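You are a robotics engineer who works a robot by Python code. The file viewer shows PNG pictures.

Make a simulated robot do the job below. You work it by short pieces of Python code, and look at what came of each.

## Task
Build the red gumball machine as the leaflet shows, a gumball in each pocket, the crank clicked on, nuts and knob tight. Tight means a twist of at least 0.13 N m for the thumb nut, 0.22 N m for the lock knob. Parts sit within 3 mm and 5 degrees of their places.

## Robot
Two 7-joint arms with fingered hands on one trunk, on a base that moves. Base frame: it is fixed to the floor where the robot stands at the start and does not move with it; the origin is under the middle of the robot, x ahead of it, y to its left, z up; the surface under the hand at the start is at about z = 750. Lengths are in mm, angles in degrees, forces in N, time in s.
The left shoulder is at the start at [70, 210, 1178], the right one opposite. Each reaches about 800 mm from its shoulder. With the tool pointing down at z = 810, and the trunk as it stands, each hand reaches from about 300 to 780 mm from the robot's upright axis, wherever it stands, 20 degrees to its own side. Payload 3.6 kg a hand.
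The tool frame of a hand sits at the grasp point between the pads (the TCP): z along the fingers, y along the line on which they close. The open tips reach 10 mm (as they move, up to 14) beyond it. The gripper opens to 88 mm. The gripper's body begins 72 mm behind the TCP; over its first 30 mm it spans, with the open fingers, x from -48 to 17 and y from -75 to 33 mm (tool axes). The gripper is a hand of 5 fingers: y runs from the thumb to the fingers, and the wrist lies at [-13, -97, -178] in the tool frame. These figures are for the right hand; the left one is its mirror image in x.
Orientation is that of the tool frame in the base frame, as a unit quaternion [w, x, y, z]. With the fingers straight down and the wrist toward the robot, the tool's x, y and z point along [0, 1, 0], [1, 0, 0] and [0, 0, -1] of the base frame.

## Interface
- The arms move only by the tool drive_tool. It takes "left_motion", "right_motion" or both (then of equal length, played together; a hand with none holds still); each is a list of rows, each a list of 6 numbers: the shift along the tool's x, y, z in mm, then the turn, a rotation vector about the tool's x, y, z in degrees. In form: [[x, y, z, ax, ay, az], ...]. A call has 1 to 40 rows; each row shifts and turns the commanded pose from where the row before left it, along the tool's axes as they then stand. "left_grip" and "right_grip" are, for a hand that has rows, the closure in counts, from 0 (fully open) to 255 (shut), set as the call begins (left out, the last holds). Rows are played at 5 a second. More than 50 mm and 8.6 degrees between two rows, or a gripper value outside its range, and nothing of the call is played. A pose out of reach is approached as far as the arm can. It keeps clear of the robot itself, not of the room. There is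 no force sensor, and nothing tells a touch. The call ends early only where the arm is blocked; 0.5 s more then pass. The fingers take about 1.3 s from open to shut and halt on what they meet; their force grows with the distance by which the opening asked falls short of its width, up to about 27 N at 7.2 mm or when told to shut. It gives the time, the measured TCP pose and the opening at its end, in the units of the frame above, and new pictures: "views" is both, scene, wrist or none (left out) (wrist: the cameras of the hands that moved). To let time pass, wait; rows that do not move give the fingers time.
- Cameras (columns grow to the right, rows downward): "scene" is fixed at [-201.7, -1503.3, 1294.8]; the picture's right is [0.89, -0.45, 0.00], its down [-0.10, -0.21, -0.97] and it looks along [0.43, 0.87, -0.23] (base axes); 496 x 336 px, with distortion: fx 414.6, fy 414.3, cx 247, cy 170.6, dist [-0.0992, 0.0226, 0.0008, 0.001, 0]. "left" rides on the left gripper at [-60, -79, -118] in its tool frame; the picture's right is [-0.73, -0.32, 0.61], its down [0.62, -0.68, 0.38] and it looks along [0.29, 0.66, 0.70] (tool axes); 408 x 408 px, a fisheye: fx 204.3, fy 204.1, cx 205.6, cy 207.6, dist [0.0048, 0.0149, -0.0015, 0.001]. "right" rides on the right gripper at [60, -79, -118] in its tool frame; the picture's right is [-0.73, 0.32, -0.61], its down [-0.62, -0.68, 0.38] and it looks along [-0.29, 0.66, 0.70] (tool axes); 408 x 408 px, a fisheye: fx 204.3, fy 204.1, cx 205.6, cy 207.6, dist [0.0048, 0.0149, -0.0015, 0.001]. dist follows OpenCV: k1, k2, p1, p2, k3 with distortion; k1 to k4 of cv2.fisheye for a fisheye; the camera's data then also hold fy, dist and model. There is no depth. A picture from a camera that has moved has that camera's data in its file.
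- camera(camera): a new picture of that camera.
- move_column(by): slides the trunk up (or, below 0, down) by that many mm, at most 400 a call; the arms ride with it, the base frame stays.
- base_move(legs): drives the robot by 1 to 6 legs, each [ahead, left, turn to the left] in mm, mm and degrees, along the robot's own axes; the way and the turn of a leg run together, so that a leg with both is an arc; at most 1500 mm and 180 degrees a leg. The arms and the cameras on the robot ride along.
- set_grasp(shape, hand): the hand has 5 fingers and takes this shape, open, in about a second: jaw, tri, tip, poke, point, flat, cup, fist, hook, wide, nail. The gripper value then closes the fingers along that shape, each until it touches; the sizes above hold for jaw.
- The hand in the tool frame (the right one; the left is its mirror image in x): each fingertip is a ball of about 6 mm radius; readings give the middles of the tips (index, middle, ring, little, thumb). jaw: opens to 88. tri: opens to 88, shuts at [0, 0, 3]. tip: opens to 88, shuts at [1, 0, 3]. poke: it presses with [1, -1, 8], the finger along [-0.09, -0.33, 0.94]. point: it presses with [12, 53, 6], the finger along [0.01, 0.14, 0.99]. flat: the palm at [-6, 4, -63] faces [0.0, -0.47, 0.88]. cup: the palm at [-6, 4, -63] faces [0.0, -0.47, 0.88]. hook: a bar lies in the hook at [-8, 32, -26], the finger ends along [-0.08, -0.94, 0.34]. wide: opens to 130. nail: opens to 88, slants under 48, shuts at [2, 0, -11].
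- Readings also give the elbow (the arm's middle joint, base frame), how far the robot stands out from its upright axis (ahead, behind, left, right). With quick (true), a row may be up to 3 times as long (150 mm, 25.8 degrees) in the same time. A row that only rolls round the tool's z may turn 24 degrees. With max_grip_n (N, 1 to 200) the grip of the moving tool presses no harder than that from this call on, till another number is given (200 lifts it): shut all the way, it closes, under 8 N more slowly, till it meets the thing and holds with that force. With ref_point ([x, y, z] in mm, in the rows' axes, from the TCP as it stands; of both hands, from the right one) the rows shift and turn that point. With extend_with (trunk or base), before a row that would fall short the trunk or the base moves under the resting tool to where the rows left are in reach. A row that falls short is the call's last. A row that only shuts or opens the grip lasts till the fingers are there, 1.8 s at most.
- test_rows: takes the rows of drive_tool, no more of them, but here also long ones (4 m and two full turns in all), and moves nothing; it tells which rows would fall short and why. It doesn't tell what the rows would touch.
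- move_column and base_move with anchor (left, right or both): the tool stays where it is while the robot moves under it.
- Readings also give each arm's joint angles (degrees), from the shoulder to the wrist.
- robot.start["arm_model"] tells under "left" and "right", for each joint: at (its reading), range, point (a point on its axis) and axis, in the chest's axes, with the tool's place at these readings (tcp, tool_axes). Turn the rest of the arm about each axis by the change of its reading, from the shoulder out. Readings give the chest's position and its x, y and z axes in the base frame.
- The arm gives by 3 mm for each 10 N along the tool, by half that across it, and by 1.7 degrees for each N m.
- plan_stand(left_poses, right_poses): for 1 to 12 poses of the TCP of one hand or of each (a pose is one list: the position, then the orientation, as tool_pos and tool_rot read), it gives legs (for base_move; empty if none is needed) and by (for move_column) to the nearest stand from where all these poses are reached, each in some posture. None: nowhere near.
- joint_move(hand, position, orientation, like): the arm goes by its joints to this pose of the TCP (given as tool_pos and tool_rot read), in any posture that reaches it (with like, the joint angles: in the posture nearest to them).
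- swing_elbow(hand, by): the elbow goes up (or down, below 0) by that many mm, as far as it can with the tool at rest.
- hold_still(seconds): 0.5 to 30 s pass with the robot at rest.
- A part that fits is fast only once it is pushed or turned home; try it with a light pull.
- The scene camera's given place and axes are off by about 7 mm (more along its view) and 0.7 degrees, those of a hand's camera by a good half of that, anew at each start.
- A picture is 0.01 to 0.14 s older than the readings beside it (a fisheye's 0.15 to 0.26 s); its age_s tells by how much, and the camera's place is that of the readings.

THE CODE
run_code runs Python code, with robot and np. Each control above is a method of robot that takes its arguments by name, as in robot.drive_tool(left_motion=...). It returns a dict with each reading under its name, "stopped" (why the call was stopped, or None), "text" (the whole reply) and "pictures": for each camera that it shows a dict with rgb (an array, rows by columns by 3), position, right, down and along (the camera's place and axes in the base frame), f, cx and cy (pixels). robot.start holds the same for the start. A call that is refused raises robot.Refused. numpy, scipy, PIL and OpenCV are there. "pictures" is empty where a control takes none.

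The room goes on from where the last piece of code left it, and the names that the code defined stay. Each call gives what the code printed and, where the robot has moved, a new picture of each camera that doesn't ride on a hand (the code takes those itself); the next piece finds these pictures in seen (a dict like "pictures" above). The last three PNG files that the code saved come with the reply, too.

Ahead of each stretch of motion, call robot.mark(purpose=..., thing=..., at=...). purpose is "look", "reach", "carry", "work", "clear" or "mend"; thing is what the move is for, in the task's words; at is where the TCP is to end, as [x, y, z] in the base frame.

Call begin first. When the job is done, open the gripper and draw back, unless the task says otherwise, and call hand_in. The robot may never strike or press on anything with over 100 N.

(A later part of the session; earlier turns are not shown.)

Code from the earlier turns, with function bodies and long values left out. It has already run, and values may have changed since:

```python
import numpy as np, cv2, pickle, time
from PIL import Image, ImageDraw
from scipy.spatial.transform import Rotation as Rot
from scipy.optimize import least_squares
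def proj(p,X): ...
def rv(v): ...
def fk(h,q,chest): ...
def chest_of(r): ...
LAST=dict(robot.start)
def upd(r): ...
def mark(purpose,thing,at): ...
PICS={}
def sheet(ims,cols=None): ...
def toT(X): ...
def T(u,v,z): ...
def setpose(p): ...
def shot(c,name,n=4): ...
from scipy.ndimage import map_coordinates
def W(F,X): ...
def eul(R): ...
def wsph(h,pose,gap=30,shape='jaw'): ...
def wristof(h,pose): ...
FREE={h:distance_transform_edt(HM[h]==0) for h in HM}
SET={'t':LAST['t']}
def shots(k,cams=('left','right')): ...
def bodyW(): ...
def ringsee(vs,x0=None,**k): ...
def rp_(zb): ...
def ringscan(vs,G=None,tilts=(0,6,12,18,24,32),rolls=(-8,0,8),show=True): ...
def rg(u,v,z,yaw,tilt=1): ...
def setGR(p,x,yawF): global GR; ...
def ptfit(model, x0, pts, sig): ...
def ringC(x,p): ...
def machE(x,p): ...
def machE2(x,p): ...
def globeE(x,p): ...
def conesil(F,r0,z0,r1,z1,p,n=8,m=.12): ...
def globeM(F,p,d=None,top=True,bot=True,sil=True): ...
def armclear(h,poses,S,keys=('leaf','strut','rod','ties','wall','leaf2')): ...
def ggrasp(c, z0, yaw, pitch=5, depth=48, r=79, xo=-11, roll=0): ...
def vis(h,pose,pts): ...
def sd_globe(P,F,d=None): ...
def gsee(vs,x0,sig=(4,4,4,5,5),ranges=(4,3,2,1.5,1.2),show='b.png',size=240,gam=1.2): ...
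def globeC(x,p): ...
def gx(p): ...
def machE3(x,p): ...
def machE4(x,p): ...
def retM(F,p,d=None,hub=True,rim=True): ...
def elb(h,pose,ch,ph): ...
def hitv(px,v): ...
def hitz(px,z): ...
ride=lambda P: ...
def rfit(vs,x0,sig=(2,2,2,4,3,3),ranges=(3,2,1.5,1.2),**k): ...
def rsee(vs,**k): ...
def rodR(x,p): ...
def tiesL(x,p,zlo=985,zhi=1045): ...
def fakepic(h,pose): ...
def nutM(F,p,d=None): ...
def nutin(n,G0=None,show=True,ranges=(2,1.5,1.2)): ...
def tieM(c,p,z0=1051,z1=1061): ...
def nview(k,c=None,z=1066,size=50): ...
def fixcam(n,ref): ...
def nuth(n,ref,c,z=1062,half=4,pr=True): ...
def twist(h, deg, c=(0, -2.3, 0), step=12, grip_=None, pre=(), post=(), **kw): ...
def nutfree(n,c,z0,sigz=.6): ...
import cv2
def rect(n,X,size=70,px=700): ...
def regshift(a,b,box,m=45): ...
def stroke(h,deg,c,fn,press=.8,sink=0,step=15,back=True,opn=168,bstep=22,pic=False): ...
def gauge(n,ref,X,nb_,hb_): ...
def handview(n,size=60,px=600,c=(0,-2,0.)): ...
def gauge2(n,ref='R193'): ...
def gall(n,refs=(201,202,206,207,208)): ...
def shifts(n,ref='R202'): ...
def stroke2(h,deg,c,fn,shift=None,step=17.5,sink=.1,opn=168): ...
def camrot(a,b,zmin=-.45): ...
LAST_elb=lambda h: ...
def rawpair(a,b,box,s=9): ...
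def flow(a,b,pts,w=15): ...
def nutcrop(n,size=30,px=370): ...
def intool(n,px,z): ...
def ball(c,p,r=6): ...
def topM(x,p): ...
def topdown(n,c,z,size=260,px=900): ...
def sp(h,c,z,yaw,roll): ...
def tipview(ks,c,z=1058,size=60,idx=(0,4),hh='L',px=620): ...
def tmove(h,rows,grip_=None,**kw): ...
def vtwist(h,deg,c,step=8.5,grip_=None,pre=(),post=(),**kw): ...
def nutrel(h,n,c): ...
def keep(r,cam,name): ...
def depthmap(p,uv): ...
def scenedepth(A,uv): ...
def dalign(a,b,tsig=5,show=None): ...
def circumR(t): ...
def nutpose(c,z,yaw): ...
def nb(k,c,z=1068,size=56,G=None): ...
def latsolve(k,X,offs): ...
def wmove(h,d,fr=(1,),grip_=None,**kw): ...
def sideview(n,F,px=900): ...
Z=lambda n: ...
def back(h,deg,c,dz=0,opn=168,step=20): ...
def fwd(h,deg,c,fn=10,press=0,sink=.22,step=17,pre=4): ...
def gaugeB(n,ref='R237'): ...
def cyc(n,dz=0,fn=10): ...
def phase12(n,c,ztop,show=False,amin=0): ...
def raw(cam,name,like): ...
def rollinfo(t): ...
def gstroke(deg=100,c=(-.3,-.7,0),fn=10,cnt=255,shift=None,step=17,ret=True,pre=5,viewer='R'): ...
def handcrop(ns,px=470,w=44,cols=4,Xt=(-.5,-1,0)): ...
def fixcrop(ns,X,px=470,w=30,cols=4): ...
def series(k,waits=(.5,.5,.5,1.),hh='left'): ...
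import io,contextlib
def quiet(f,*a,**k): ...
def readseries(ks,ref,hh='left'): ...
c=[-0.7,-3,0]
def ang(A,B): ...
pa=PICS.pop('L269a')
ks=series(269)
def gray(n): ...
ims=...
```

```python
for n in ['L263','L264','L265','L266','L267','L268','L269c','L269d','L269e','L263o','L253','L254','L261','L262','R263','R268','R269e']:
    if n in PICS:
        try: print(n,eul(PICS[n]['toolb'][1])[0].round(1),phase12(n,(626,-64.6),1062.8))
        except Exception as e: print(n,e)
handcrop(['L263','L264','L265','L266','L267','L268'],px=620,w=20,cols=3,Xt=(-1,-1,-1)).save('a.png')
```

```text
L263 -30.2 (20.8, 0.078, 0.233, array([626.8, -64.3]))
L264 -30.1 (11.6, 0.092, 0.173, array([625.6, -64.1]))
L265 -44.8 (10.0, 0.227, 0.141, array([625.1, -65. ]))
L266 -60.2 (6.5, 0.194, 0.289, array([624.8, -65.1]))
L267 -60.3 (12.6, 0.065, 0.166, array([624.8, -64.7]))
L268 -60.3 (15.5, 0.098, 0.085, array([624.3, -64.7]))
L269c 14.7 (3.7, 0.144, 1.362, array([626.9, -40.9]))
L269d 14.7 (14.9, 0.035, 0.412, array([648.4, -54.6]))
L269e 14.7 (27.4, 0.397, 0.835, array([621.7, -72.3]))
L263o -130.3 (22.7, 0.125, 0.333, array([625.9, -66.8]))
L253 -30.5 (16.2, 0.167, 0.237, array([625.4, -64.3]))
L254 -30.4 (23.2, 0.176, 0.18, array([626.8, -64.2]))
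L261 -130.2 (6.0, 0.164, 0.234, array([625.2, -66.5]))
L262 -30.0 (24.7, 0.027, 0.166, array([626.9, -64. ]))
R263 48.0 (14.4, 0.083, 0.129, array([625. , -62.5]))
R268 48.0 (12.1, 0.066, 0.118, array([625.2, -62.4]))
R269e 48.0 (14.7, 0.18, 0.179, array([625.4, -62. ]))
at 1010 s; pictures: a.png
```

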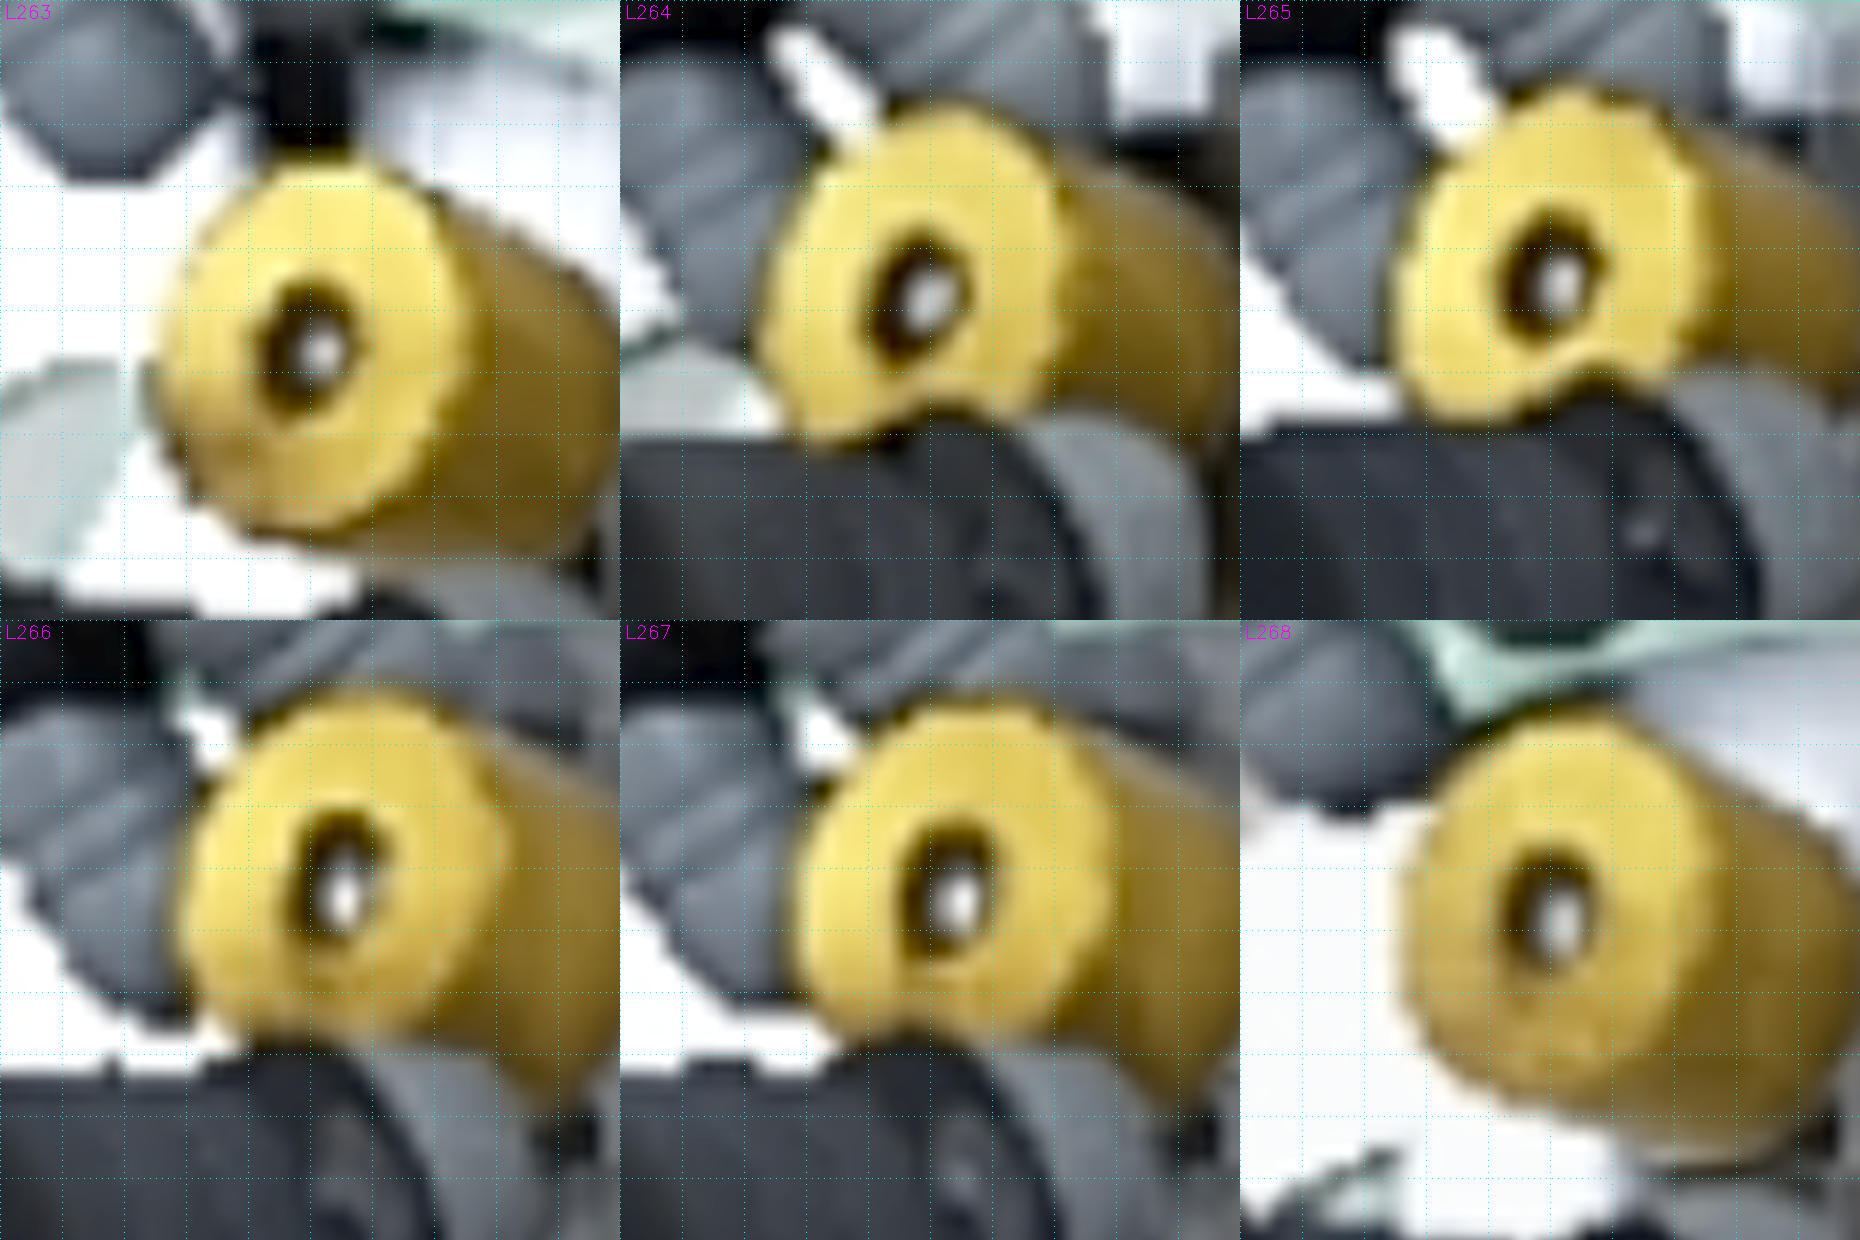

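```python
ns=[n for n in PICS if n[0]=='R' and n[1:4].isdigit() and int(n[1:4])>=248]; print(ns)
sel=['R250','R251','R252','R254','R261','R262','R263','R264','R265','R266','R267','R268','R269c','R269d','R269e']
sel=[n for n in sel if n in PICS]
def fixcrop(ns,X,px=470,w=30,cols=4,rot=0,grid=True,gam=.7):
    p0=PICS[ns[0]]; uv=proj(p0,np.array(X,float)[None])[0]; out=[]
    for n in ns:
        im=np.ascontiguousarray(PICS[n]['rgb']); s=px/(2*w)
        M=cv2.getRotationMatrix2D((float(uv[0]),float(uv[1])),rot,s); M[:,2]+=px/2-uv; a=cv2.warpAffine(im,M,(px,px),flags=cv2.INTER_CUBIC)
        a=(255*(a/255.)**gam).astype(np.uint8)
        if grid:
            for g in range(0,px,px//10): a[g,::8]=(0,255,255); a[::8,g]=(0,255,255)
        cv2.putText(a,n,(5,18),0,.6,(255,0,255),1); out.append(Image.fromarray(a))
    return sheet(out,cols)
fixcrop(sel,T(625.5,-62.8,1057),375,21,5,rot=33,gam=.9).save('a.png')
```

```text
['R248', 'R249', 'R250', 'R251c', 'R251', 'R252c', 'R252', 'R253', 'R254', 'R255', 'R256', 'R257', 'R258', 'R259', 'R260', 'R261', 'R262', 'R263c', 'R263o', 'R263', 'R264', 'R265', 'R266', 'R267', 'R268', 'R269a', 'R269b', 'R269c', 'R269d', 'R269e', 'R269z']
at 1010 s; pictures: a.png
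```

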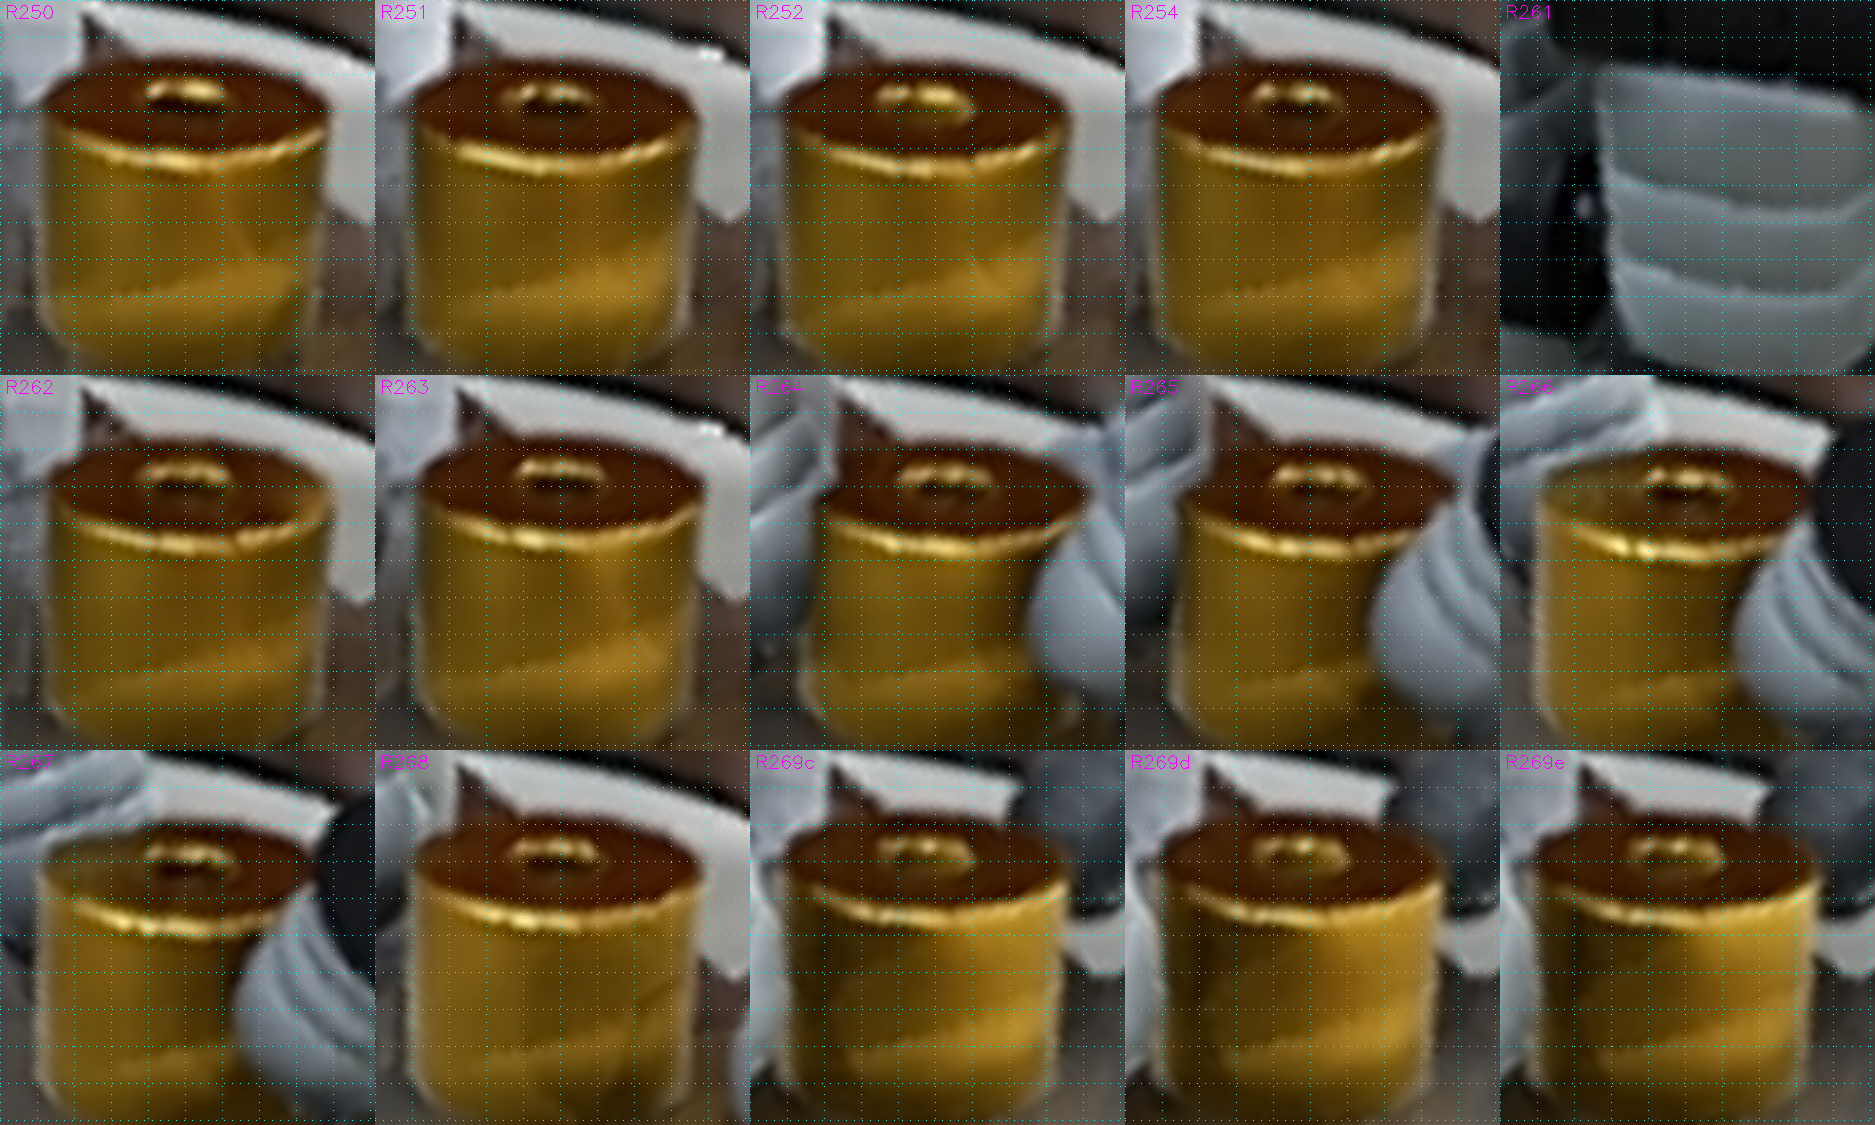

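```python
def raypts(A,extra=()):
    h_=A['cam']; oh='right' if h_=='left' else 'left'; O=PICS[oh[0].upper()+A['name'][1:]]
    ga=glog(A); gy,gx=np.gradient(ga); m=(FREE[h_]>14)&(np.hypot(gx,gy)>.012); m[:5]=m[-5:]=False; m[:,:5]=m[:,-5:]=False
    yy,xx=np.nonzero(m); uv=np.c_[xx,yy].astype(float); uv=uv[np.hypot(xx-205.6,yy-207.6)<225]
    ra,D=scenedepth(A,uv); o=A['position']; ok=np.ones(len(ra),bool); Fo=O['tool']; el=fk(oh,np.array(O['q'],float),chest_of(LAST))[2][3]; w=wristof(oh,Fo)
    def hit(c_,r_): v=c_-o; return (np.linalg.norm(np.cross(ra,v),axis=1)<r_)&(ra@v>0)
    for s in wsph(oh,Fo,38): ok&=~hit(s[:3],s[3]+9)
    for f in np.linspace(0,1,7): ok&=~hit(w+(el-w)*f,75)
    t=(1049.5-o[2])/np.minimum(ra[:,2],-1e-6); X=o+ra*t[:,None]; rr=np.linalg.norm((X-T(626.7,-16.5,0))[:,:2],axis=1); rim=(np.abs(rr-67)<3)&(o[2]>1060)
    mach=np.zeros(len(ra),bool)
    for z,r_ in [(1090,25),(1040,76),(980,95),(920,90),(860,105),(800,105)]: mach|=hit(T(626.7,-16.5,z),r_)
    D=np.where(rim,t,D); ok&=(~mach)|rim
    return uv[ok],ra[ok],D[ok],ga
def glog(p):
    y=np.log(cv2.cvtColor(np.ascontiguousarray(p['rgb']),cv2.COLOR_RGB2GRAY).astype(np.float32)+25); return cv2.GaussianBlur(y,(0,0),1.0)-cv2.GaussianBlur(y,(0,0),6)
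from scipy.ndimage import spline_filter
def dal2(a,b,show=False):
    A,B=PICS[a],PICS[b]
    if 'rp' not in A: A['rp']=raypts(A)
    uv,ra,D,ga=A['rp']; gb=spline_filter(glog(B),3); ia=ga[uv[:,1].astype(int),uv[:,0].astype(int)]; o=A['position']; p0=A['toolb'][0]; X=o+ra*D[:,None]
    def f(x):
        q=proj(A,p0+(X-p0-x[3:])@rv(x[:3])); return (map_coordinates(gb,[q[:,1],q[:,0]],order=3,mode='nearest',prefilter=False)-ia)/.02
    s=least_squares(f,np.zeros(6),loss='cauchy',x_scale=[.1]*3+[1]*3,max_nfev=40,jac=lambda x:np.stack([(f(x+e)-f(x-e))/(2*e.sum()) for e in np.diag([.02]*3+[.1]*3)],1))
    sd=3*np.sqrt(np.diag(np.linalg.inv(s.jac.T@s.jac)))
    if show:
        im=A['rgb'].copy(); im[uv[:,1].astype(int),uv[:,0].astype(int)]=(255,0,255); Image.fromarray(im).resize((816,816)).save(show)
    return s.x,sd
def readseries(ks,ref,hh='left'):
    L=hh[0].upper(); O='R' if L=='L' else 'L'
    for n in ks:
        if n==ref: continue
        a,sd=dal2(L+ref,L+n); b,_=dal2(O+ref,O+n); Rt=PICS[L+ref]['toolb'][1]
        print(n,'t %.1f'%PICS[L+n].get('t',-1),'yaw %.3f(%.3f) other %.3f -> %.3f Nm'%(a[2],sd[2],b[2],(a[2]-b[2])/1.7),'rot tool',(Rt.T@a[:3])[:2].round(2),'TCP',(Rt.T@a[3:]).round(2),'other',(Rt.T@b[3:]).round(2),'|',rollinfo(PICS[L+n]['tips'])[0])
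readseries(ks,ks[-1]); readseries(['266','267'],'268'); readseries(['263c'],'263o'); readseries(['264'],'263'); dal2('L269e','L269d','a.png'); dal2('R269e','R269d','b.png');
```

```text
269a t 0.0 yaw -0.270(0.005) other 0.004 -> -0.161 Nm rot tool [-0.07 -0.08] TCP [-0.99 -0.4  -0.19] other [-0.55 -0.09 -0.14] | nut [0.2 0.8] R 22.0 V -0 thumb -0
269b t 0.5 yaw 0.021(0.003) other -0.004 -> 0.014 Nm rot tool [-0.02 -0.01] TCP [-0.32 -0.17  0.27] other [-0.22 -0.18 -0.01] | nut [0.2 0.8] R 22.0 V -0 thumb -0
269c t 1.0 yaw -0.001(0.003) other -0.002 -> 0.001 Nm rot tool [ 0.01 -0.  ] TCP [-0.06 -0.06  0.01] other [-0.08 -0.04  0.01] | nut [0.2 0.8] R 22.0 V -0 thumb -0
269d t 1.5 yaw 0.007(0.003) other -0.004 -> 0.006 Nm rot tool [-0.01  0.  ] TCP [-0.11 -0.11 -0.03] other [-0.13 -0.09 -0.01] | nut [0.2 0.8] R 22.0 V -0 thumb -0
266 t -1.0 yaw 0.121(0.003) other -0.001 -> 0.072 Nm rot tool [-0.06  0.03] TCP [ 1.67 -0.64 -0.21] other [ 0.48 -0.5   0.01] | nut [-2.  -1.1] R 13.0 V 16 thumb -16
267 t -1.0 yaw 0.027(0.003) other -0.000 -> 0.016 Nm rot tool [-0.07  0.01] TCP [ 1.14 -0.62 -0.34] other [ 0.32 -0.54 -0.06] | nut [-1.3 -0.6] R 12.1 V 15 thumb -15
263c t -1.0 yaw 0.060(0.002) other -0.005 -> 0.039 Nm rot tool [-0.07  0.03] TCP [ 0.62 -0.2   0.41] other [ 0.61 -0.26  0.16] | nut [-1.4  1.5] R 10.3 V 31 thumb 16
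264 t -1.0 yaw 0.025(0.004) other -0.001 -> 0.015 Nm rot tool [0.04 0.07] TCP [ 0.61 -2.14  0.23] other [ 0.36 -0.4  -0.07] | nut [-0.9 -1.2] R 12.9 V 7 thumb -2
at 1010 s; pictures: a.png, b.png
```

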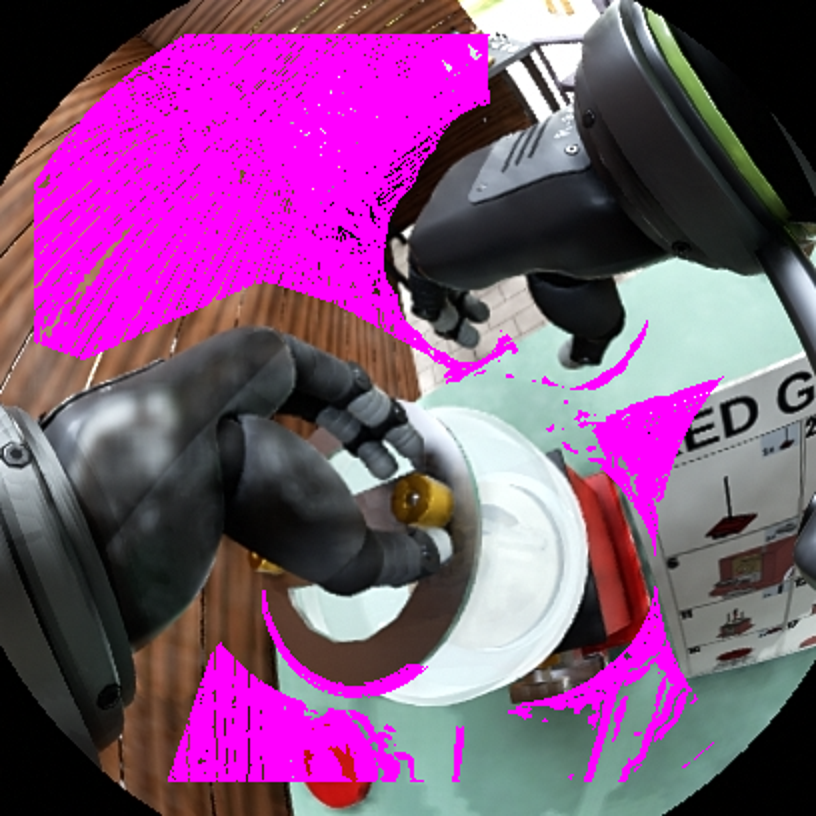

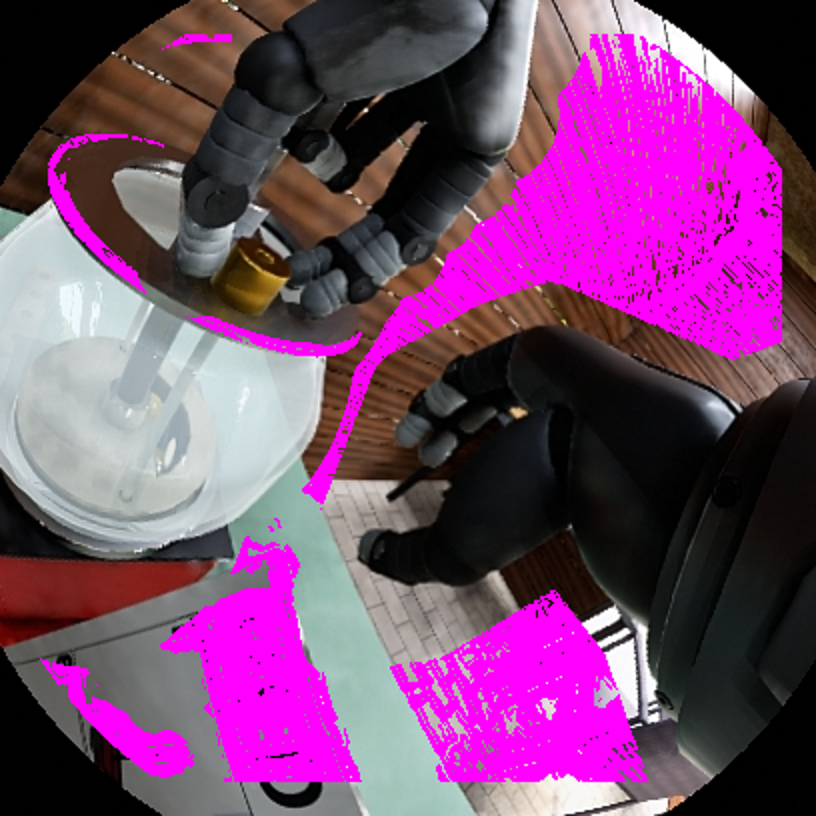

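```python
mark('work','thumb nut',T(626,-64,1061))
tmove('left',[[0,-1.5,0,0,0,0]]+Z(5),234,max_grip_n=6)
tmove('left',Z(2),234,max_grip_n=200); shots(270); print(rollinfo(LAST['left_fingertips'])[0])
readseries(['270'],'269e')
```

```text
left eul [14.7  0.3  0.4] err tool [-3.1 -1.2 -4.6] rot [0.42 0.3  0.29] gap 16.8 t 1011.9 [  93.   14. -124.  115.   45.  -80.  130.] 
   tips [[-6.3, 12.2, 3.0], [7.8, 11.0, 2.6], [-0.4, -14.2, 2.7]]
left eul [14.8  0.9  0.1] err tool [-2.5  0.8 -5.9] rot [0.07 0.87 0.19] gap 11.1 t 1013.0 [  93.   14. -124.  115.   45.  -80.  130.] 
   tips [[-7.9, 10.7, 3.4], [7.7, 8.4, 0.9], [-2.2, -11.8, 1.8]]
nut [-2.5  0.4] R 12.9 V 13 thumb -12
270 t -1.0 yaw 0.081(0.005) other -0.004 -> 0.050 Nm rot tool [-0.08  0.22] TCP [ 0.52 -3.35 -0.76] other [ 0.14 -0.62 -0.35] | nut [-2.5  0.4] R 12.9 V 13 thumb -12
at 1013 s; pictures: scene
```

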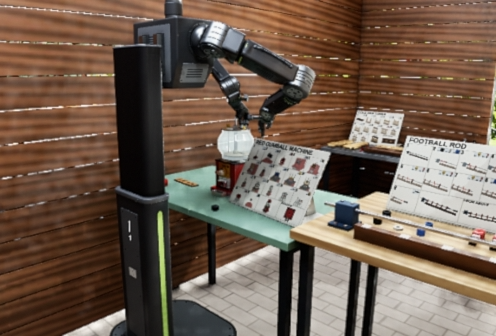

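```python
c=[-1.2,0,0]
tmove('left',[[0,0,0,0,0,12]]*3,ref_point=c); ks=series(271,(.5,.5,.5)); 
readseries(ks,ks[-1]); handcrop(['L270']+['L'+k for k in ks],px=600,w=32,cols=3).save('a.png')
```

```text
left eul [-21.1   0.2   0.2] err tool [ 1.1  0.1 -5.2] rot [0.16 0.16 0.12] gap 10.1 t 1014.6 [  95.   25. -128.  119.   30.  -56.  102.] 
   tips [[-5.7, 12.7, 2.9], [8.3, 4.4, 0.4], [-1.8, -10.5, 2.0]]
271a t 0.0 yaw 1.035(0.005) other 0.008 -> 0.604 Nm rot tool [0.11 0.13] TCP [ 1.06 -0.98  0.07] other [ 0.87 -0.21 -0.35] | nut [-3.   1.2] R 11.8 V 30 thumb -6
271b t 0.5 yaw 0.090(0.004) other 0.003 -> 0.051 Nm rot tool [-0.    0.06] TCP [ 1.34 -0.93 -0.15] other [ 0.55 -0.53  0.02] | nut [-4.1  1.5] R 12.6 V 31 thumb -13
271c t 1.0 yaw 0.015(0.004) other 0.002 -> 0.008 Nm rot tool [-0.01  0.01] TCP [ 0.41 -0.36 -0.12] other [ 0.14 -0.17  0.  ] | nut [-3.1  0.7] R 13.1 V 20 thumb -16
at 1016 s; pictures: scene, a.png
```

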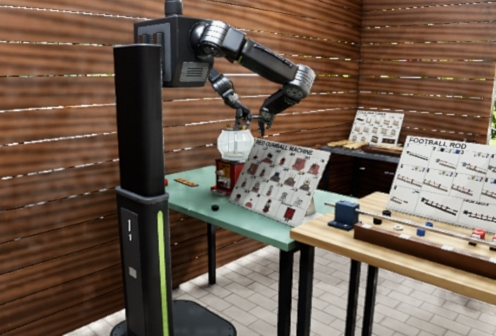

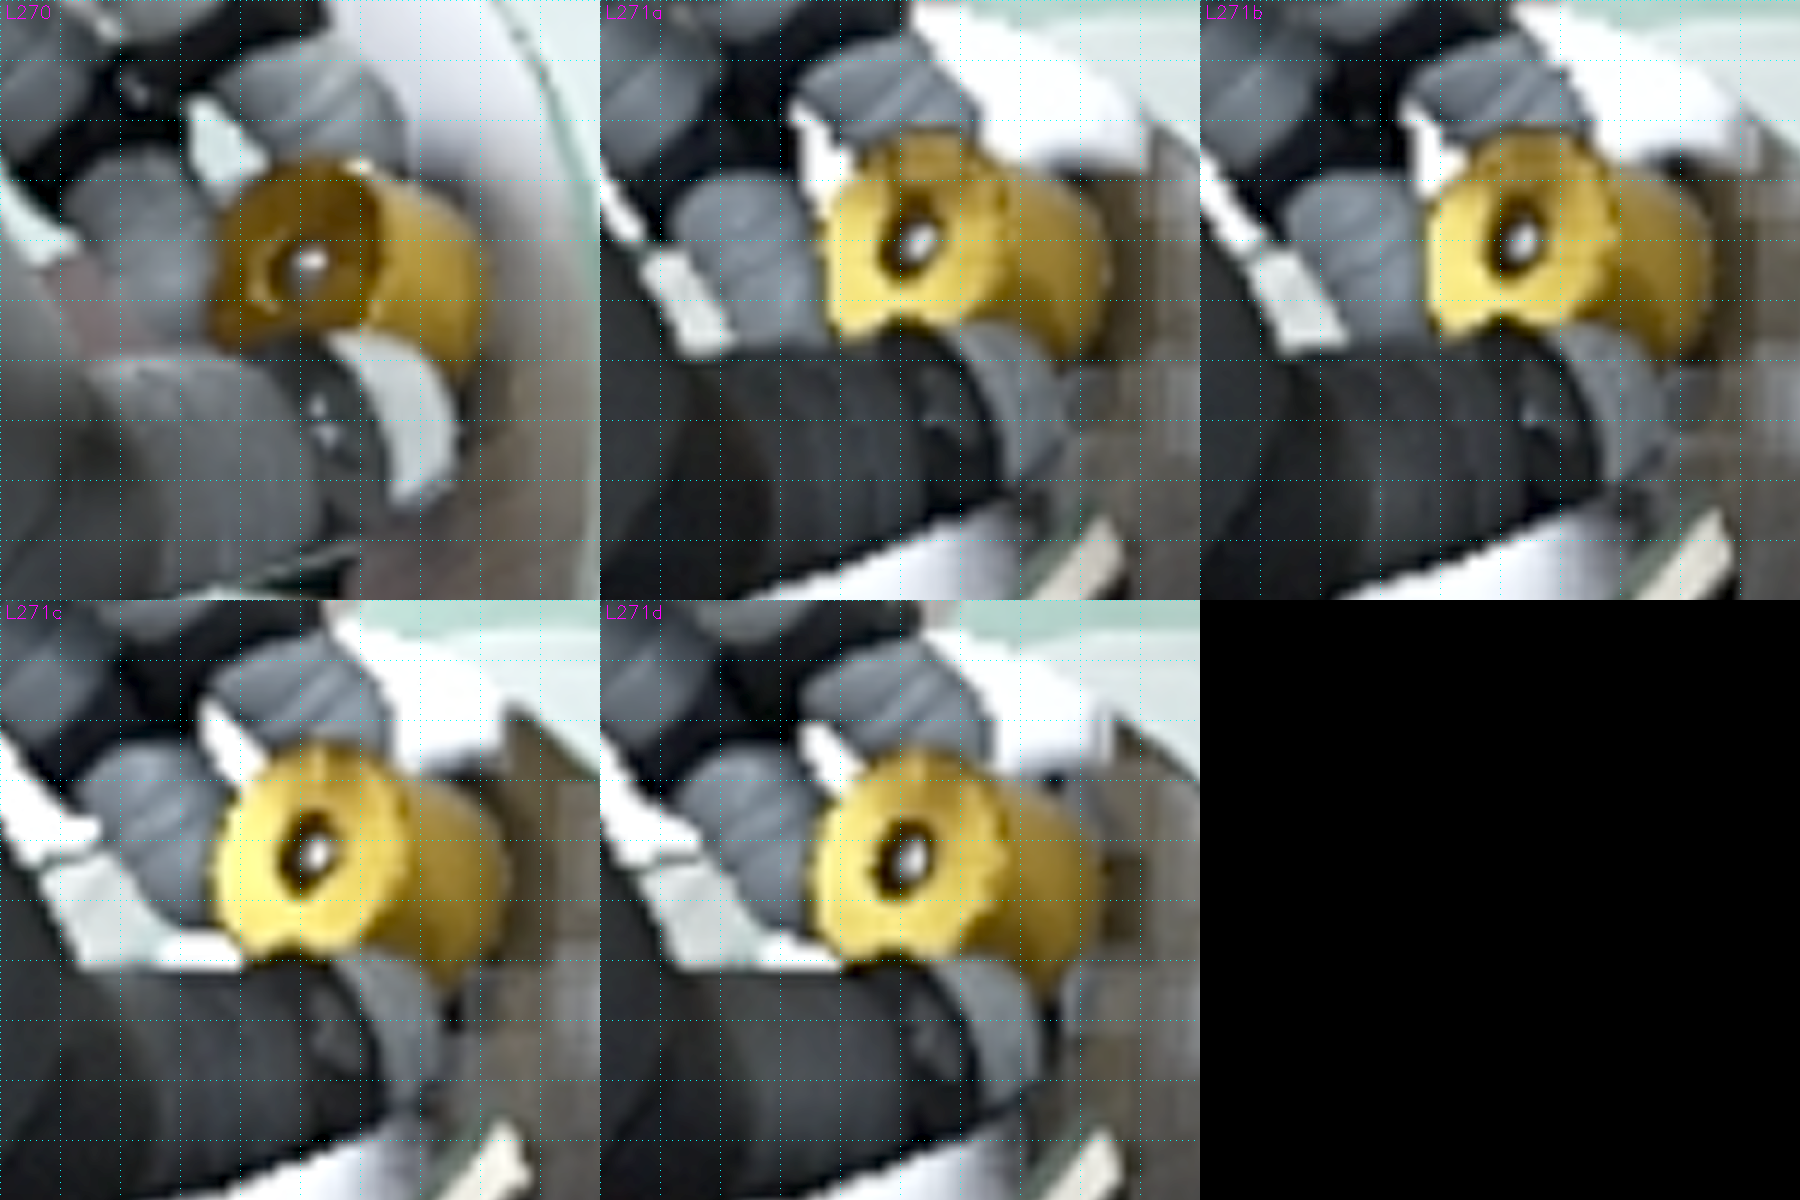

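```python
tmove('left',[[0,0,-2.5,0,0,0]]); ks=series(272,(.5,.5,.5,1.)); 
readseries(ks,'271d'); handcrop(['L271d']+['L'+k for k in ks],px=600,w=32,cols=3).save('a.png')
```

```text
left eul [-21.1   0.1   0.2] err tool [-1.1  2.1 -3.4] rot [0.24 0.08 0.12] gap 10.4 t 1016.6 [  95.   25. -128.  119.   30.  -56.  102.] 
   tips [[-7.4, 13.1, 3.3], [8.2, 7.3, 1.8], [0.6, -11.9, 2.3]]
272a t 0.0 yaw 0.012(0.004) other 0.001 -> 0.006 Nm rot tool [ 0.02 -0.01] TCP [ 0.05 -0.04 -0.14] other [ 0.01 -0.09  0.02] | nut [-3.1  0.7] R 13.1 V 20 thumb -16
272b t 0.5 yaw -0.009(0.004) other 0.007 -> -0.009 Nm rot tool [ 0.03 -0.01] TCP [-0.01  0.07 -0.81] other [ 0.33 -0.09 -0.02] | nut [-3.1  0.7] R 13.1 V 20 thumb -16
272c t 1.0 yaw -0.017(0.004) other 0.003 -> -0.011 Nm rot tool [ 0.03 -0.01] TCP [ 0.03  0.11 -0.82] other [ 0.29 -0.04  0.  ] | nut [-3.1  0.7] R 13.1 V 20 thumb -16
272d t 1.5 yaw -0.022(0.004) other 0.005 -> -0.016 Nm rot tool [ 0.03 -0.01] TCP [ 0.03  0.11 -0.8 ] other [ 0.3  -0.08  0.04] | nut [-3.1  0.7] R 13.1 V 20 thumb -16
272e t 2.5 yaw -0.021(0.004) other 0.004 -> -0.015 Nm rot tool [ 0.03 -0.  ] TCP [ 0.02  0.11 -0.79] other [ 0.29 -0.08  0.08] | nut [-3.1  0.7] R 13.1 V 20 thumb -16
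at 1019 s; pictures: scene, a.png
```

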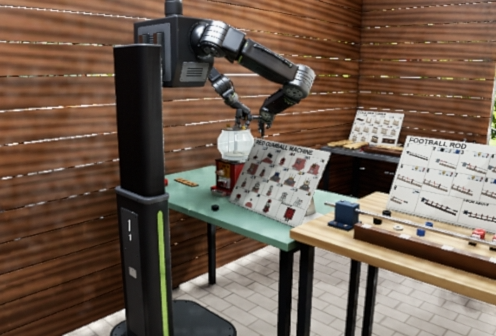

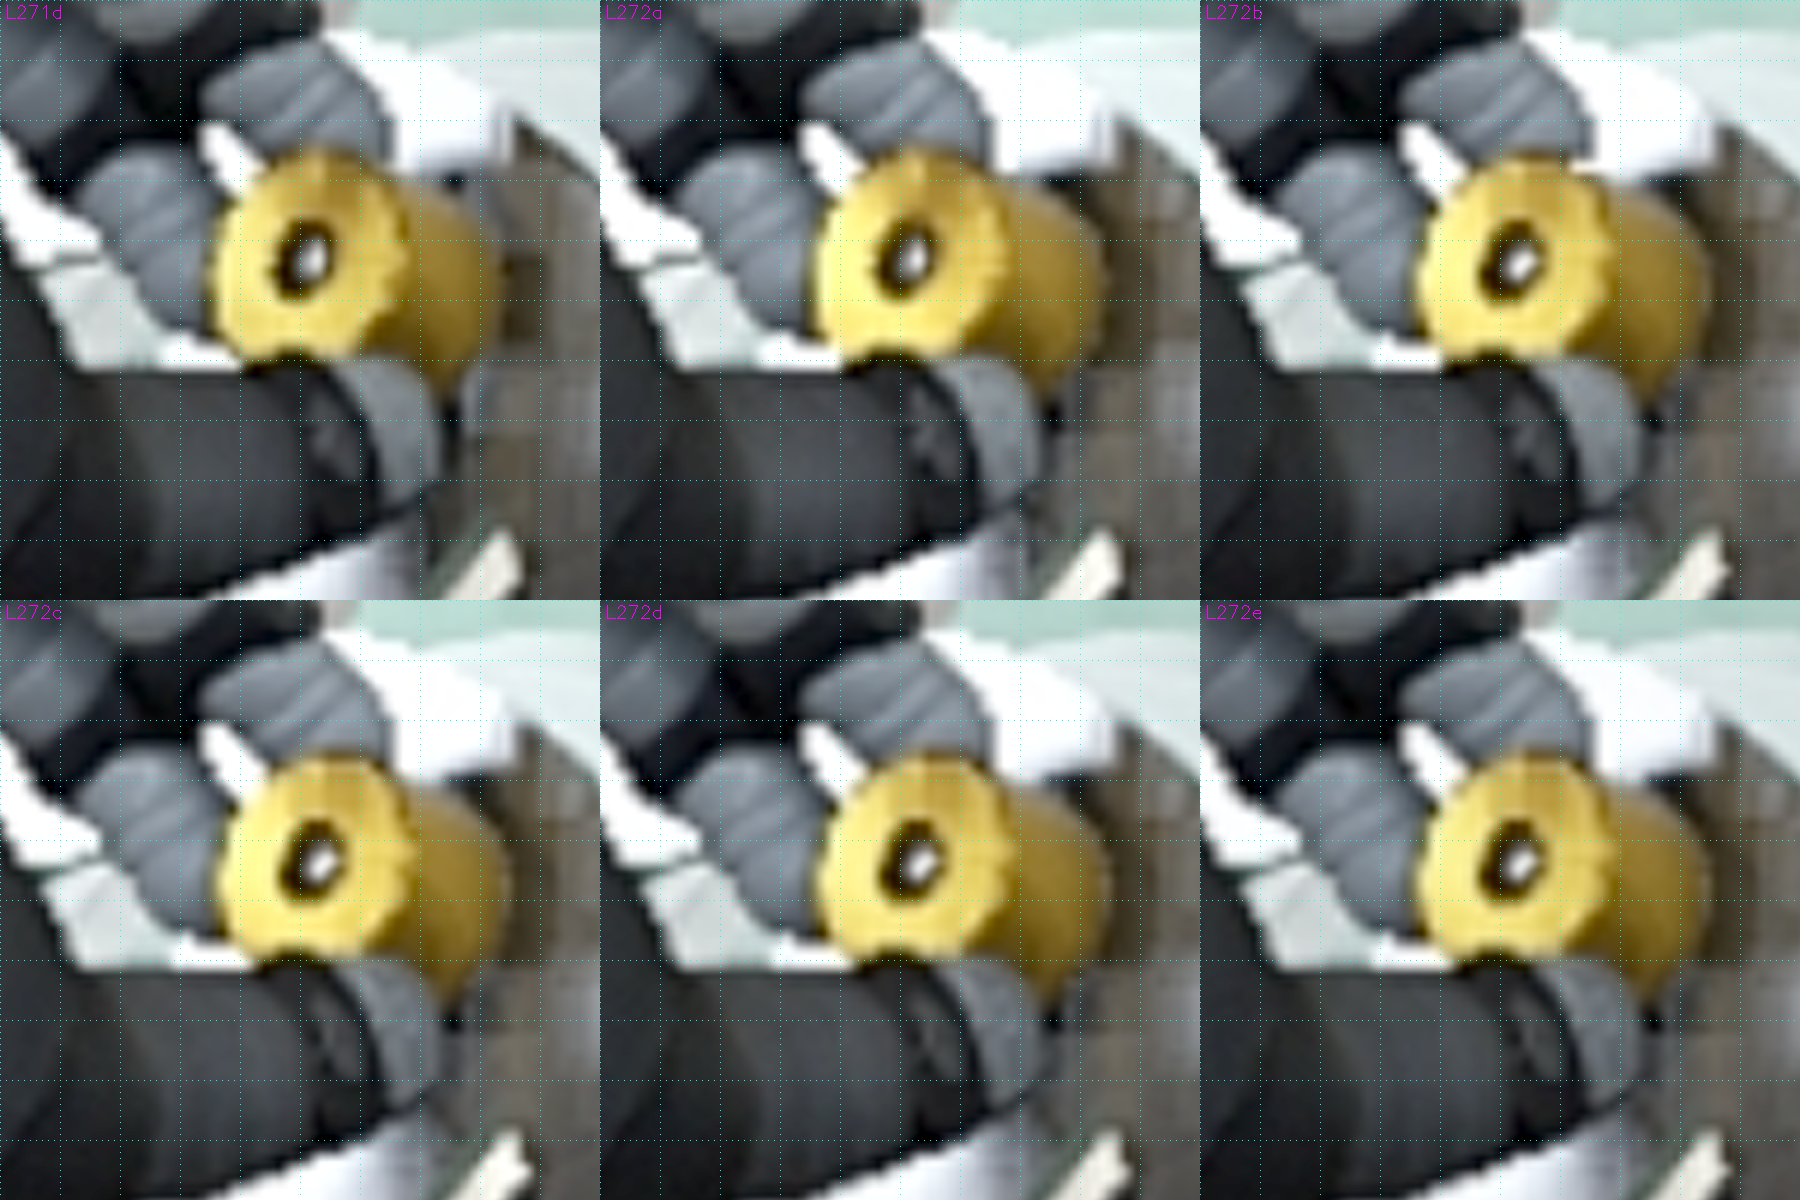

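```python
c=[-2,0.3,0]
tmove('left',[[-.3,0,0,0,0,10]]*3,ref_point=c); ks=series(273,(.5,.5,.5,1.)); 
readseries(ks,ks[-1]); handcrop(['L272e']+['L'+k for k in ks],px=600,w=32,cols=3).save('a.png')
```

```text
left eul [-51.1  -0.2   0.1] err tool [ 0.5  1.1 -5.1] rot [ 0.11 -0.2   0.09] gap 8.4 t 1020.3 [  96.   31. -129.  115.   36.  -31.   67.] 
   tips [[-7.0, 12.5, 3.9], [8.1, 5.6, 1.9], [0.2, -11.8, 2.1]]
273a t 0.0 yaw 0.584(0.003) other 0.003 -> 0.342 Nm rot tool [0.07 0.21] TCP [ 0.58 -0.53  0.31] other [ 0.33 -0.19 -0.35] | nut [-3.4  0.3] R 12.7 V 24 thumb -17
273b t 0.5 yaw -0.111(0.003) other -0.002 -> -0.064 Nm rot tool [-0.07  0.02] TCP [ 0.17 -0.41  0.09] other [ 0.09 -0.35  0.06] | nut [-1.9  0.5] R 12.4 V 13 thumb -12
273c t 1.0 yaw -0.002(0.002) other -0.003 -> 0.000 Nm rot tool [-0.01 -0.01] TCP [-0.14 -0.    0.13] other [-0.04  0.    0.02] | nut [-1.3  0.7] R 12.4 V 11 thumb -9
273d t 1.5 yaw 0.015(0.002) other -0.000 -> 0.009 Nm rot tool [ 0.   -0.02] TCP [-0.19  0.09  0.27] other [-0.09  0.08  0.  ] | nut [-1.8  0.9] R 12.7 V 14 thumb -11
at 1023 s; pictures: scene, a.png
```

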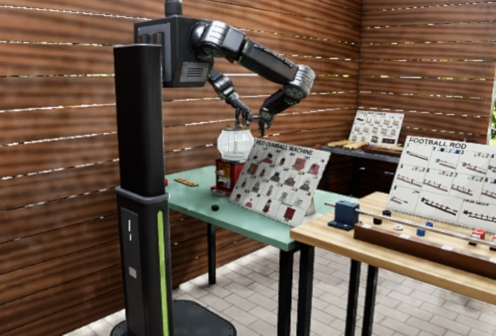

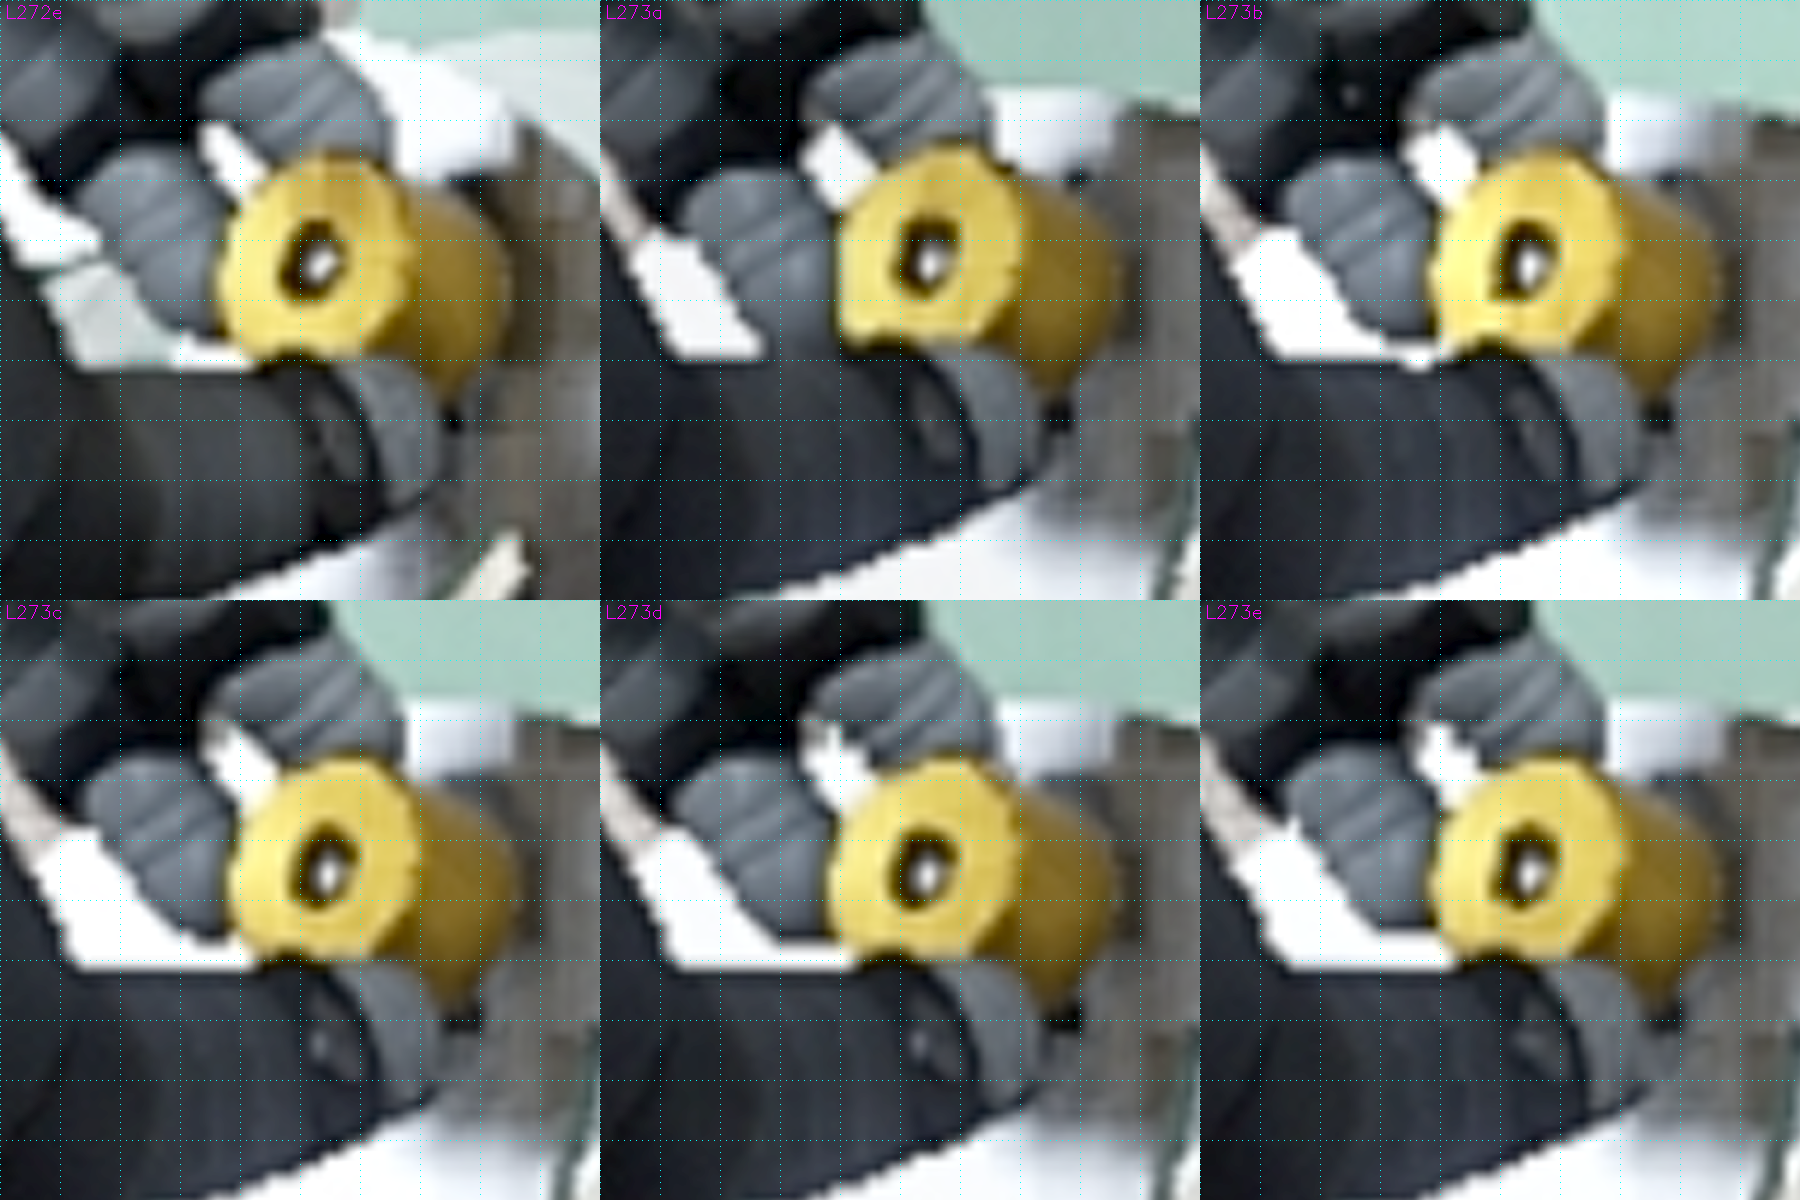

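```python
tmove('left',[[0,0,0,0,0,7.5]]*2,ref_point=c); ks=series(274,(.5,.5,.5,.5,.5)); 
readseries(ks,ks[-1])
def avg(name,ns):
    p=dict(PICS[ns[-1]]); p['rgb']=np.mean([PICS[n]['rgb'].astype(np.float32) for n in ns],0).round().astype(np.uint8); p['name']=name; p.pop('rp',None); PICS[name]=p; return name
avg('L272m',['L272c','L272d','L272e']); avg('L273m',['L273c','L273d','L273e']); avg('L274m',['L274d','L274e','L274f'])
fixcrop(['L272m','L273m','L274m','L274a','L274b','L274c'],W(PICS['L272m']['toolb'],np.array([-2,0,-1.])),620,19,3,grid=False,gam=1).save('a.png')
for n in ['L272m','L273m','L274m','L274a','L274b']: print(n,phase12(n,(626,-64.6),1062.8))
```

```text
left eul [-66.3  -0.2   0.2] err tool [ 1.2  2.5 -4.9] rot [ 0.19 -0.17  0.32] gap 9.1 t 1024.0 [ 103.   26. -138.  111.   48.  -14.   50.] 
   tips [[-7.0, 12.5, 4.2], [6.9, 8.9, 3.4], [-1.3, -13.0, 2.8]]
274a t 0.0 yaw 0.047(0.002) other -0.011 -> 0.034 Nm rot tool [0.07 0.18] TCP [0.05 0.24 0.29] other [0.17 0.49 0.05] | nut [-2.8  0. ] R 13.1 V 14 thumb -7
274b t 0.5 yaw -0.031(0.002) other -0.003 -> -0.016 Nm rot tool [0.02 0.  ] TCP [0.3  0.12 0.24] other [0.4  0.02 0.03] | nut [-2.7 -0.2] R 12.8 V 15 thumb -6
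274c t 1.0 yaw -0.000(0.002) other -0.000 -> -0.000 Nm rot tool [0.01 0.  ] TCP [ 0.49 -0.04  0.08] other [ 0.24 -0.06  0.08] | nut [-2.7 -0.1] R 12.9 V 15 thumb -6
274d t 1.5 yaw -0.004(0.002) other -0.001 -> -0.002 Nm rot tool [0.01 0.  ] TCP [ 0.32 -0.01 -0.03] other [ 0.18 -0.02  0.03] | nut [-2.6 -0.1] R 13.0 V 15 thumb -6
274e t 2.0 yaw -0.013(0.002) other -0.001 -> -0.007 Nm rot tool [0.   0.01] TCP [ 0.33  0.06 -0.02] other [0.19 0.01 0.03] | nut [-2.6 -0.1] R 13.0 V 15 thumb -6
L272m (16.4, 0.244, 0.231, array([625.8, -65.4]))
L273m (10.9, 0.189, 0.165, array([625.8, -65.4]))
L274m (10.2, 0.166, 0.302, array([624.9, -66.1]))
L274a (10.8, 0.093, 0.163, array([625.6, -66.3]))
L274b (10.7, 0.175, 0.319, array([625.6, -66.1]))
at 1027 s; pictures: scene, a.png
```

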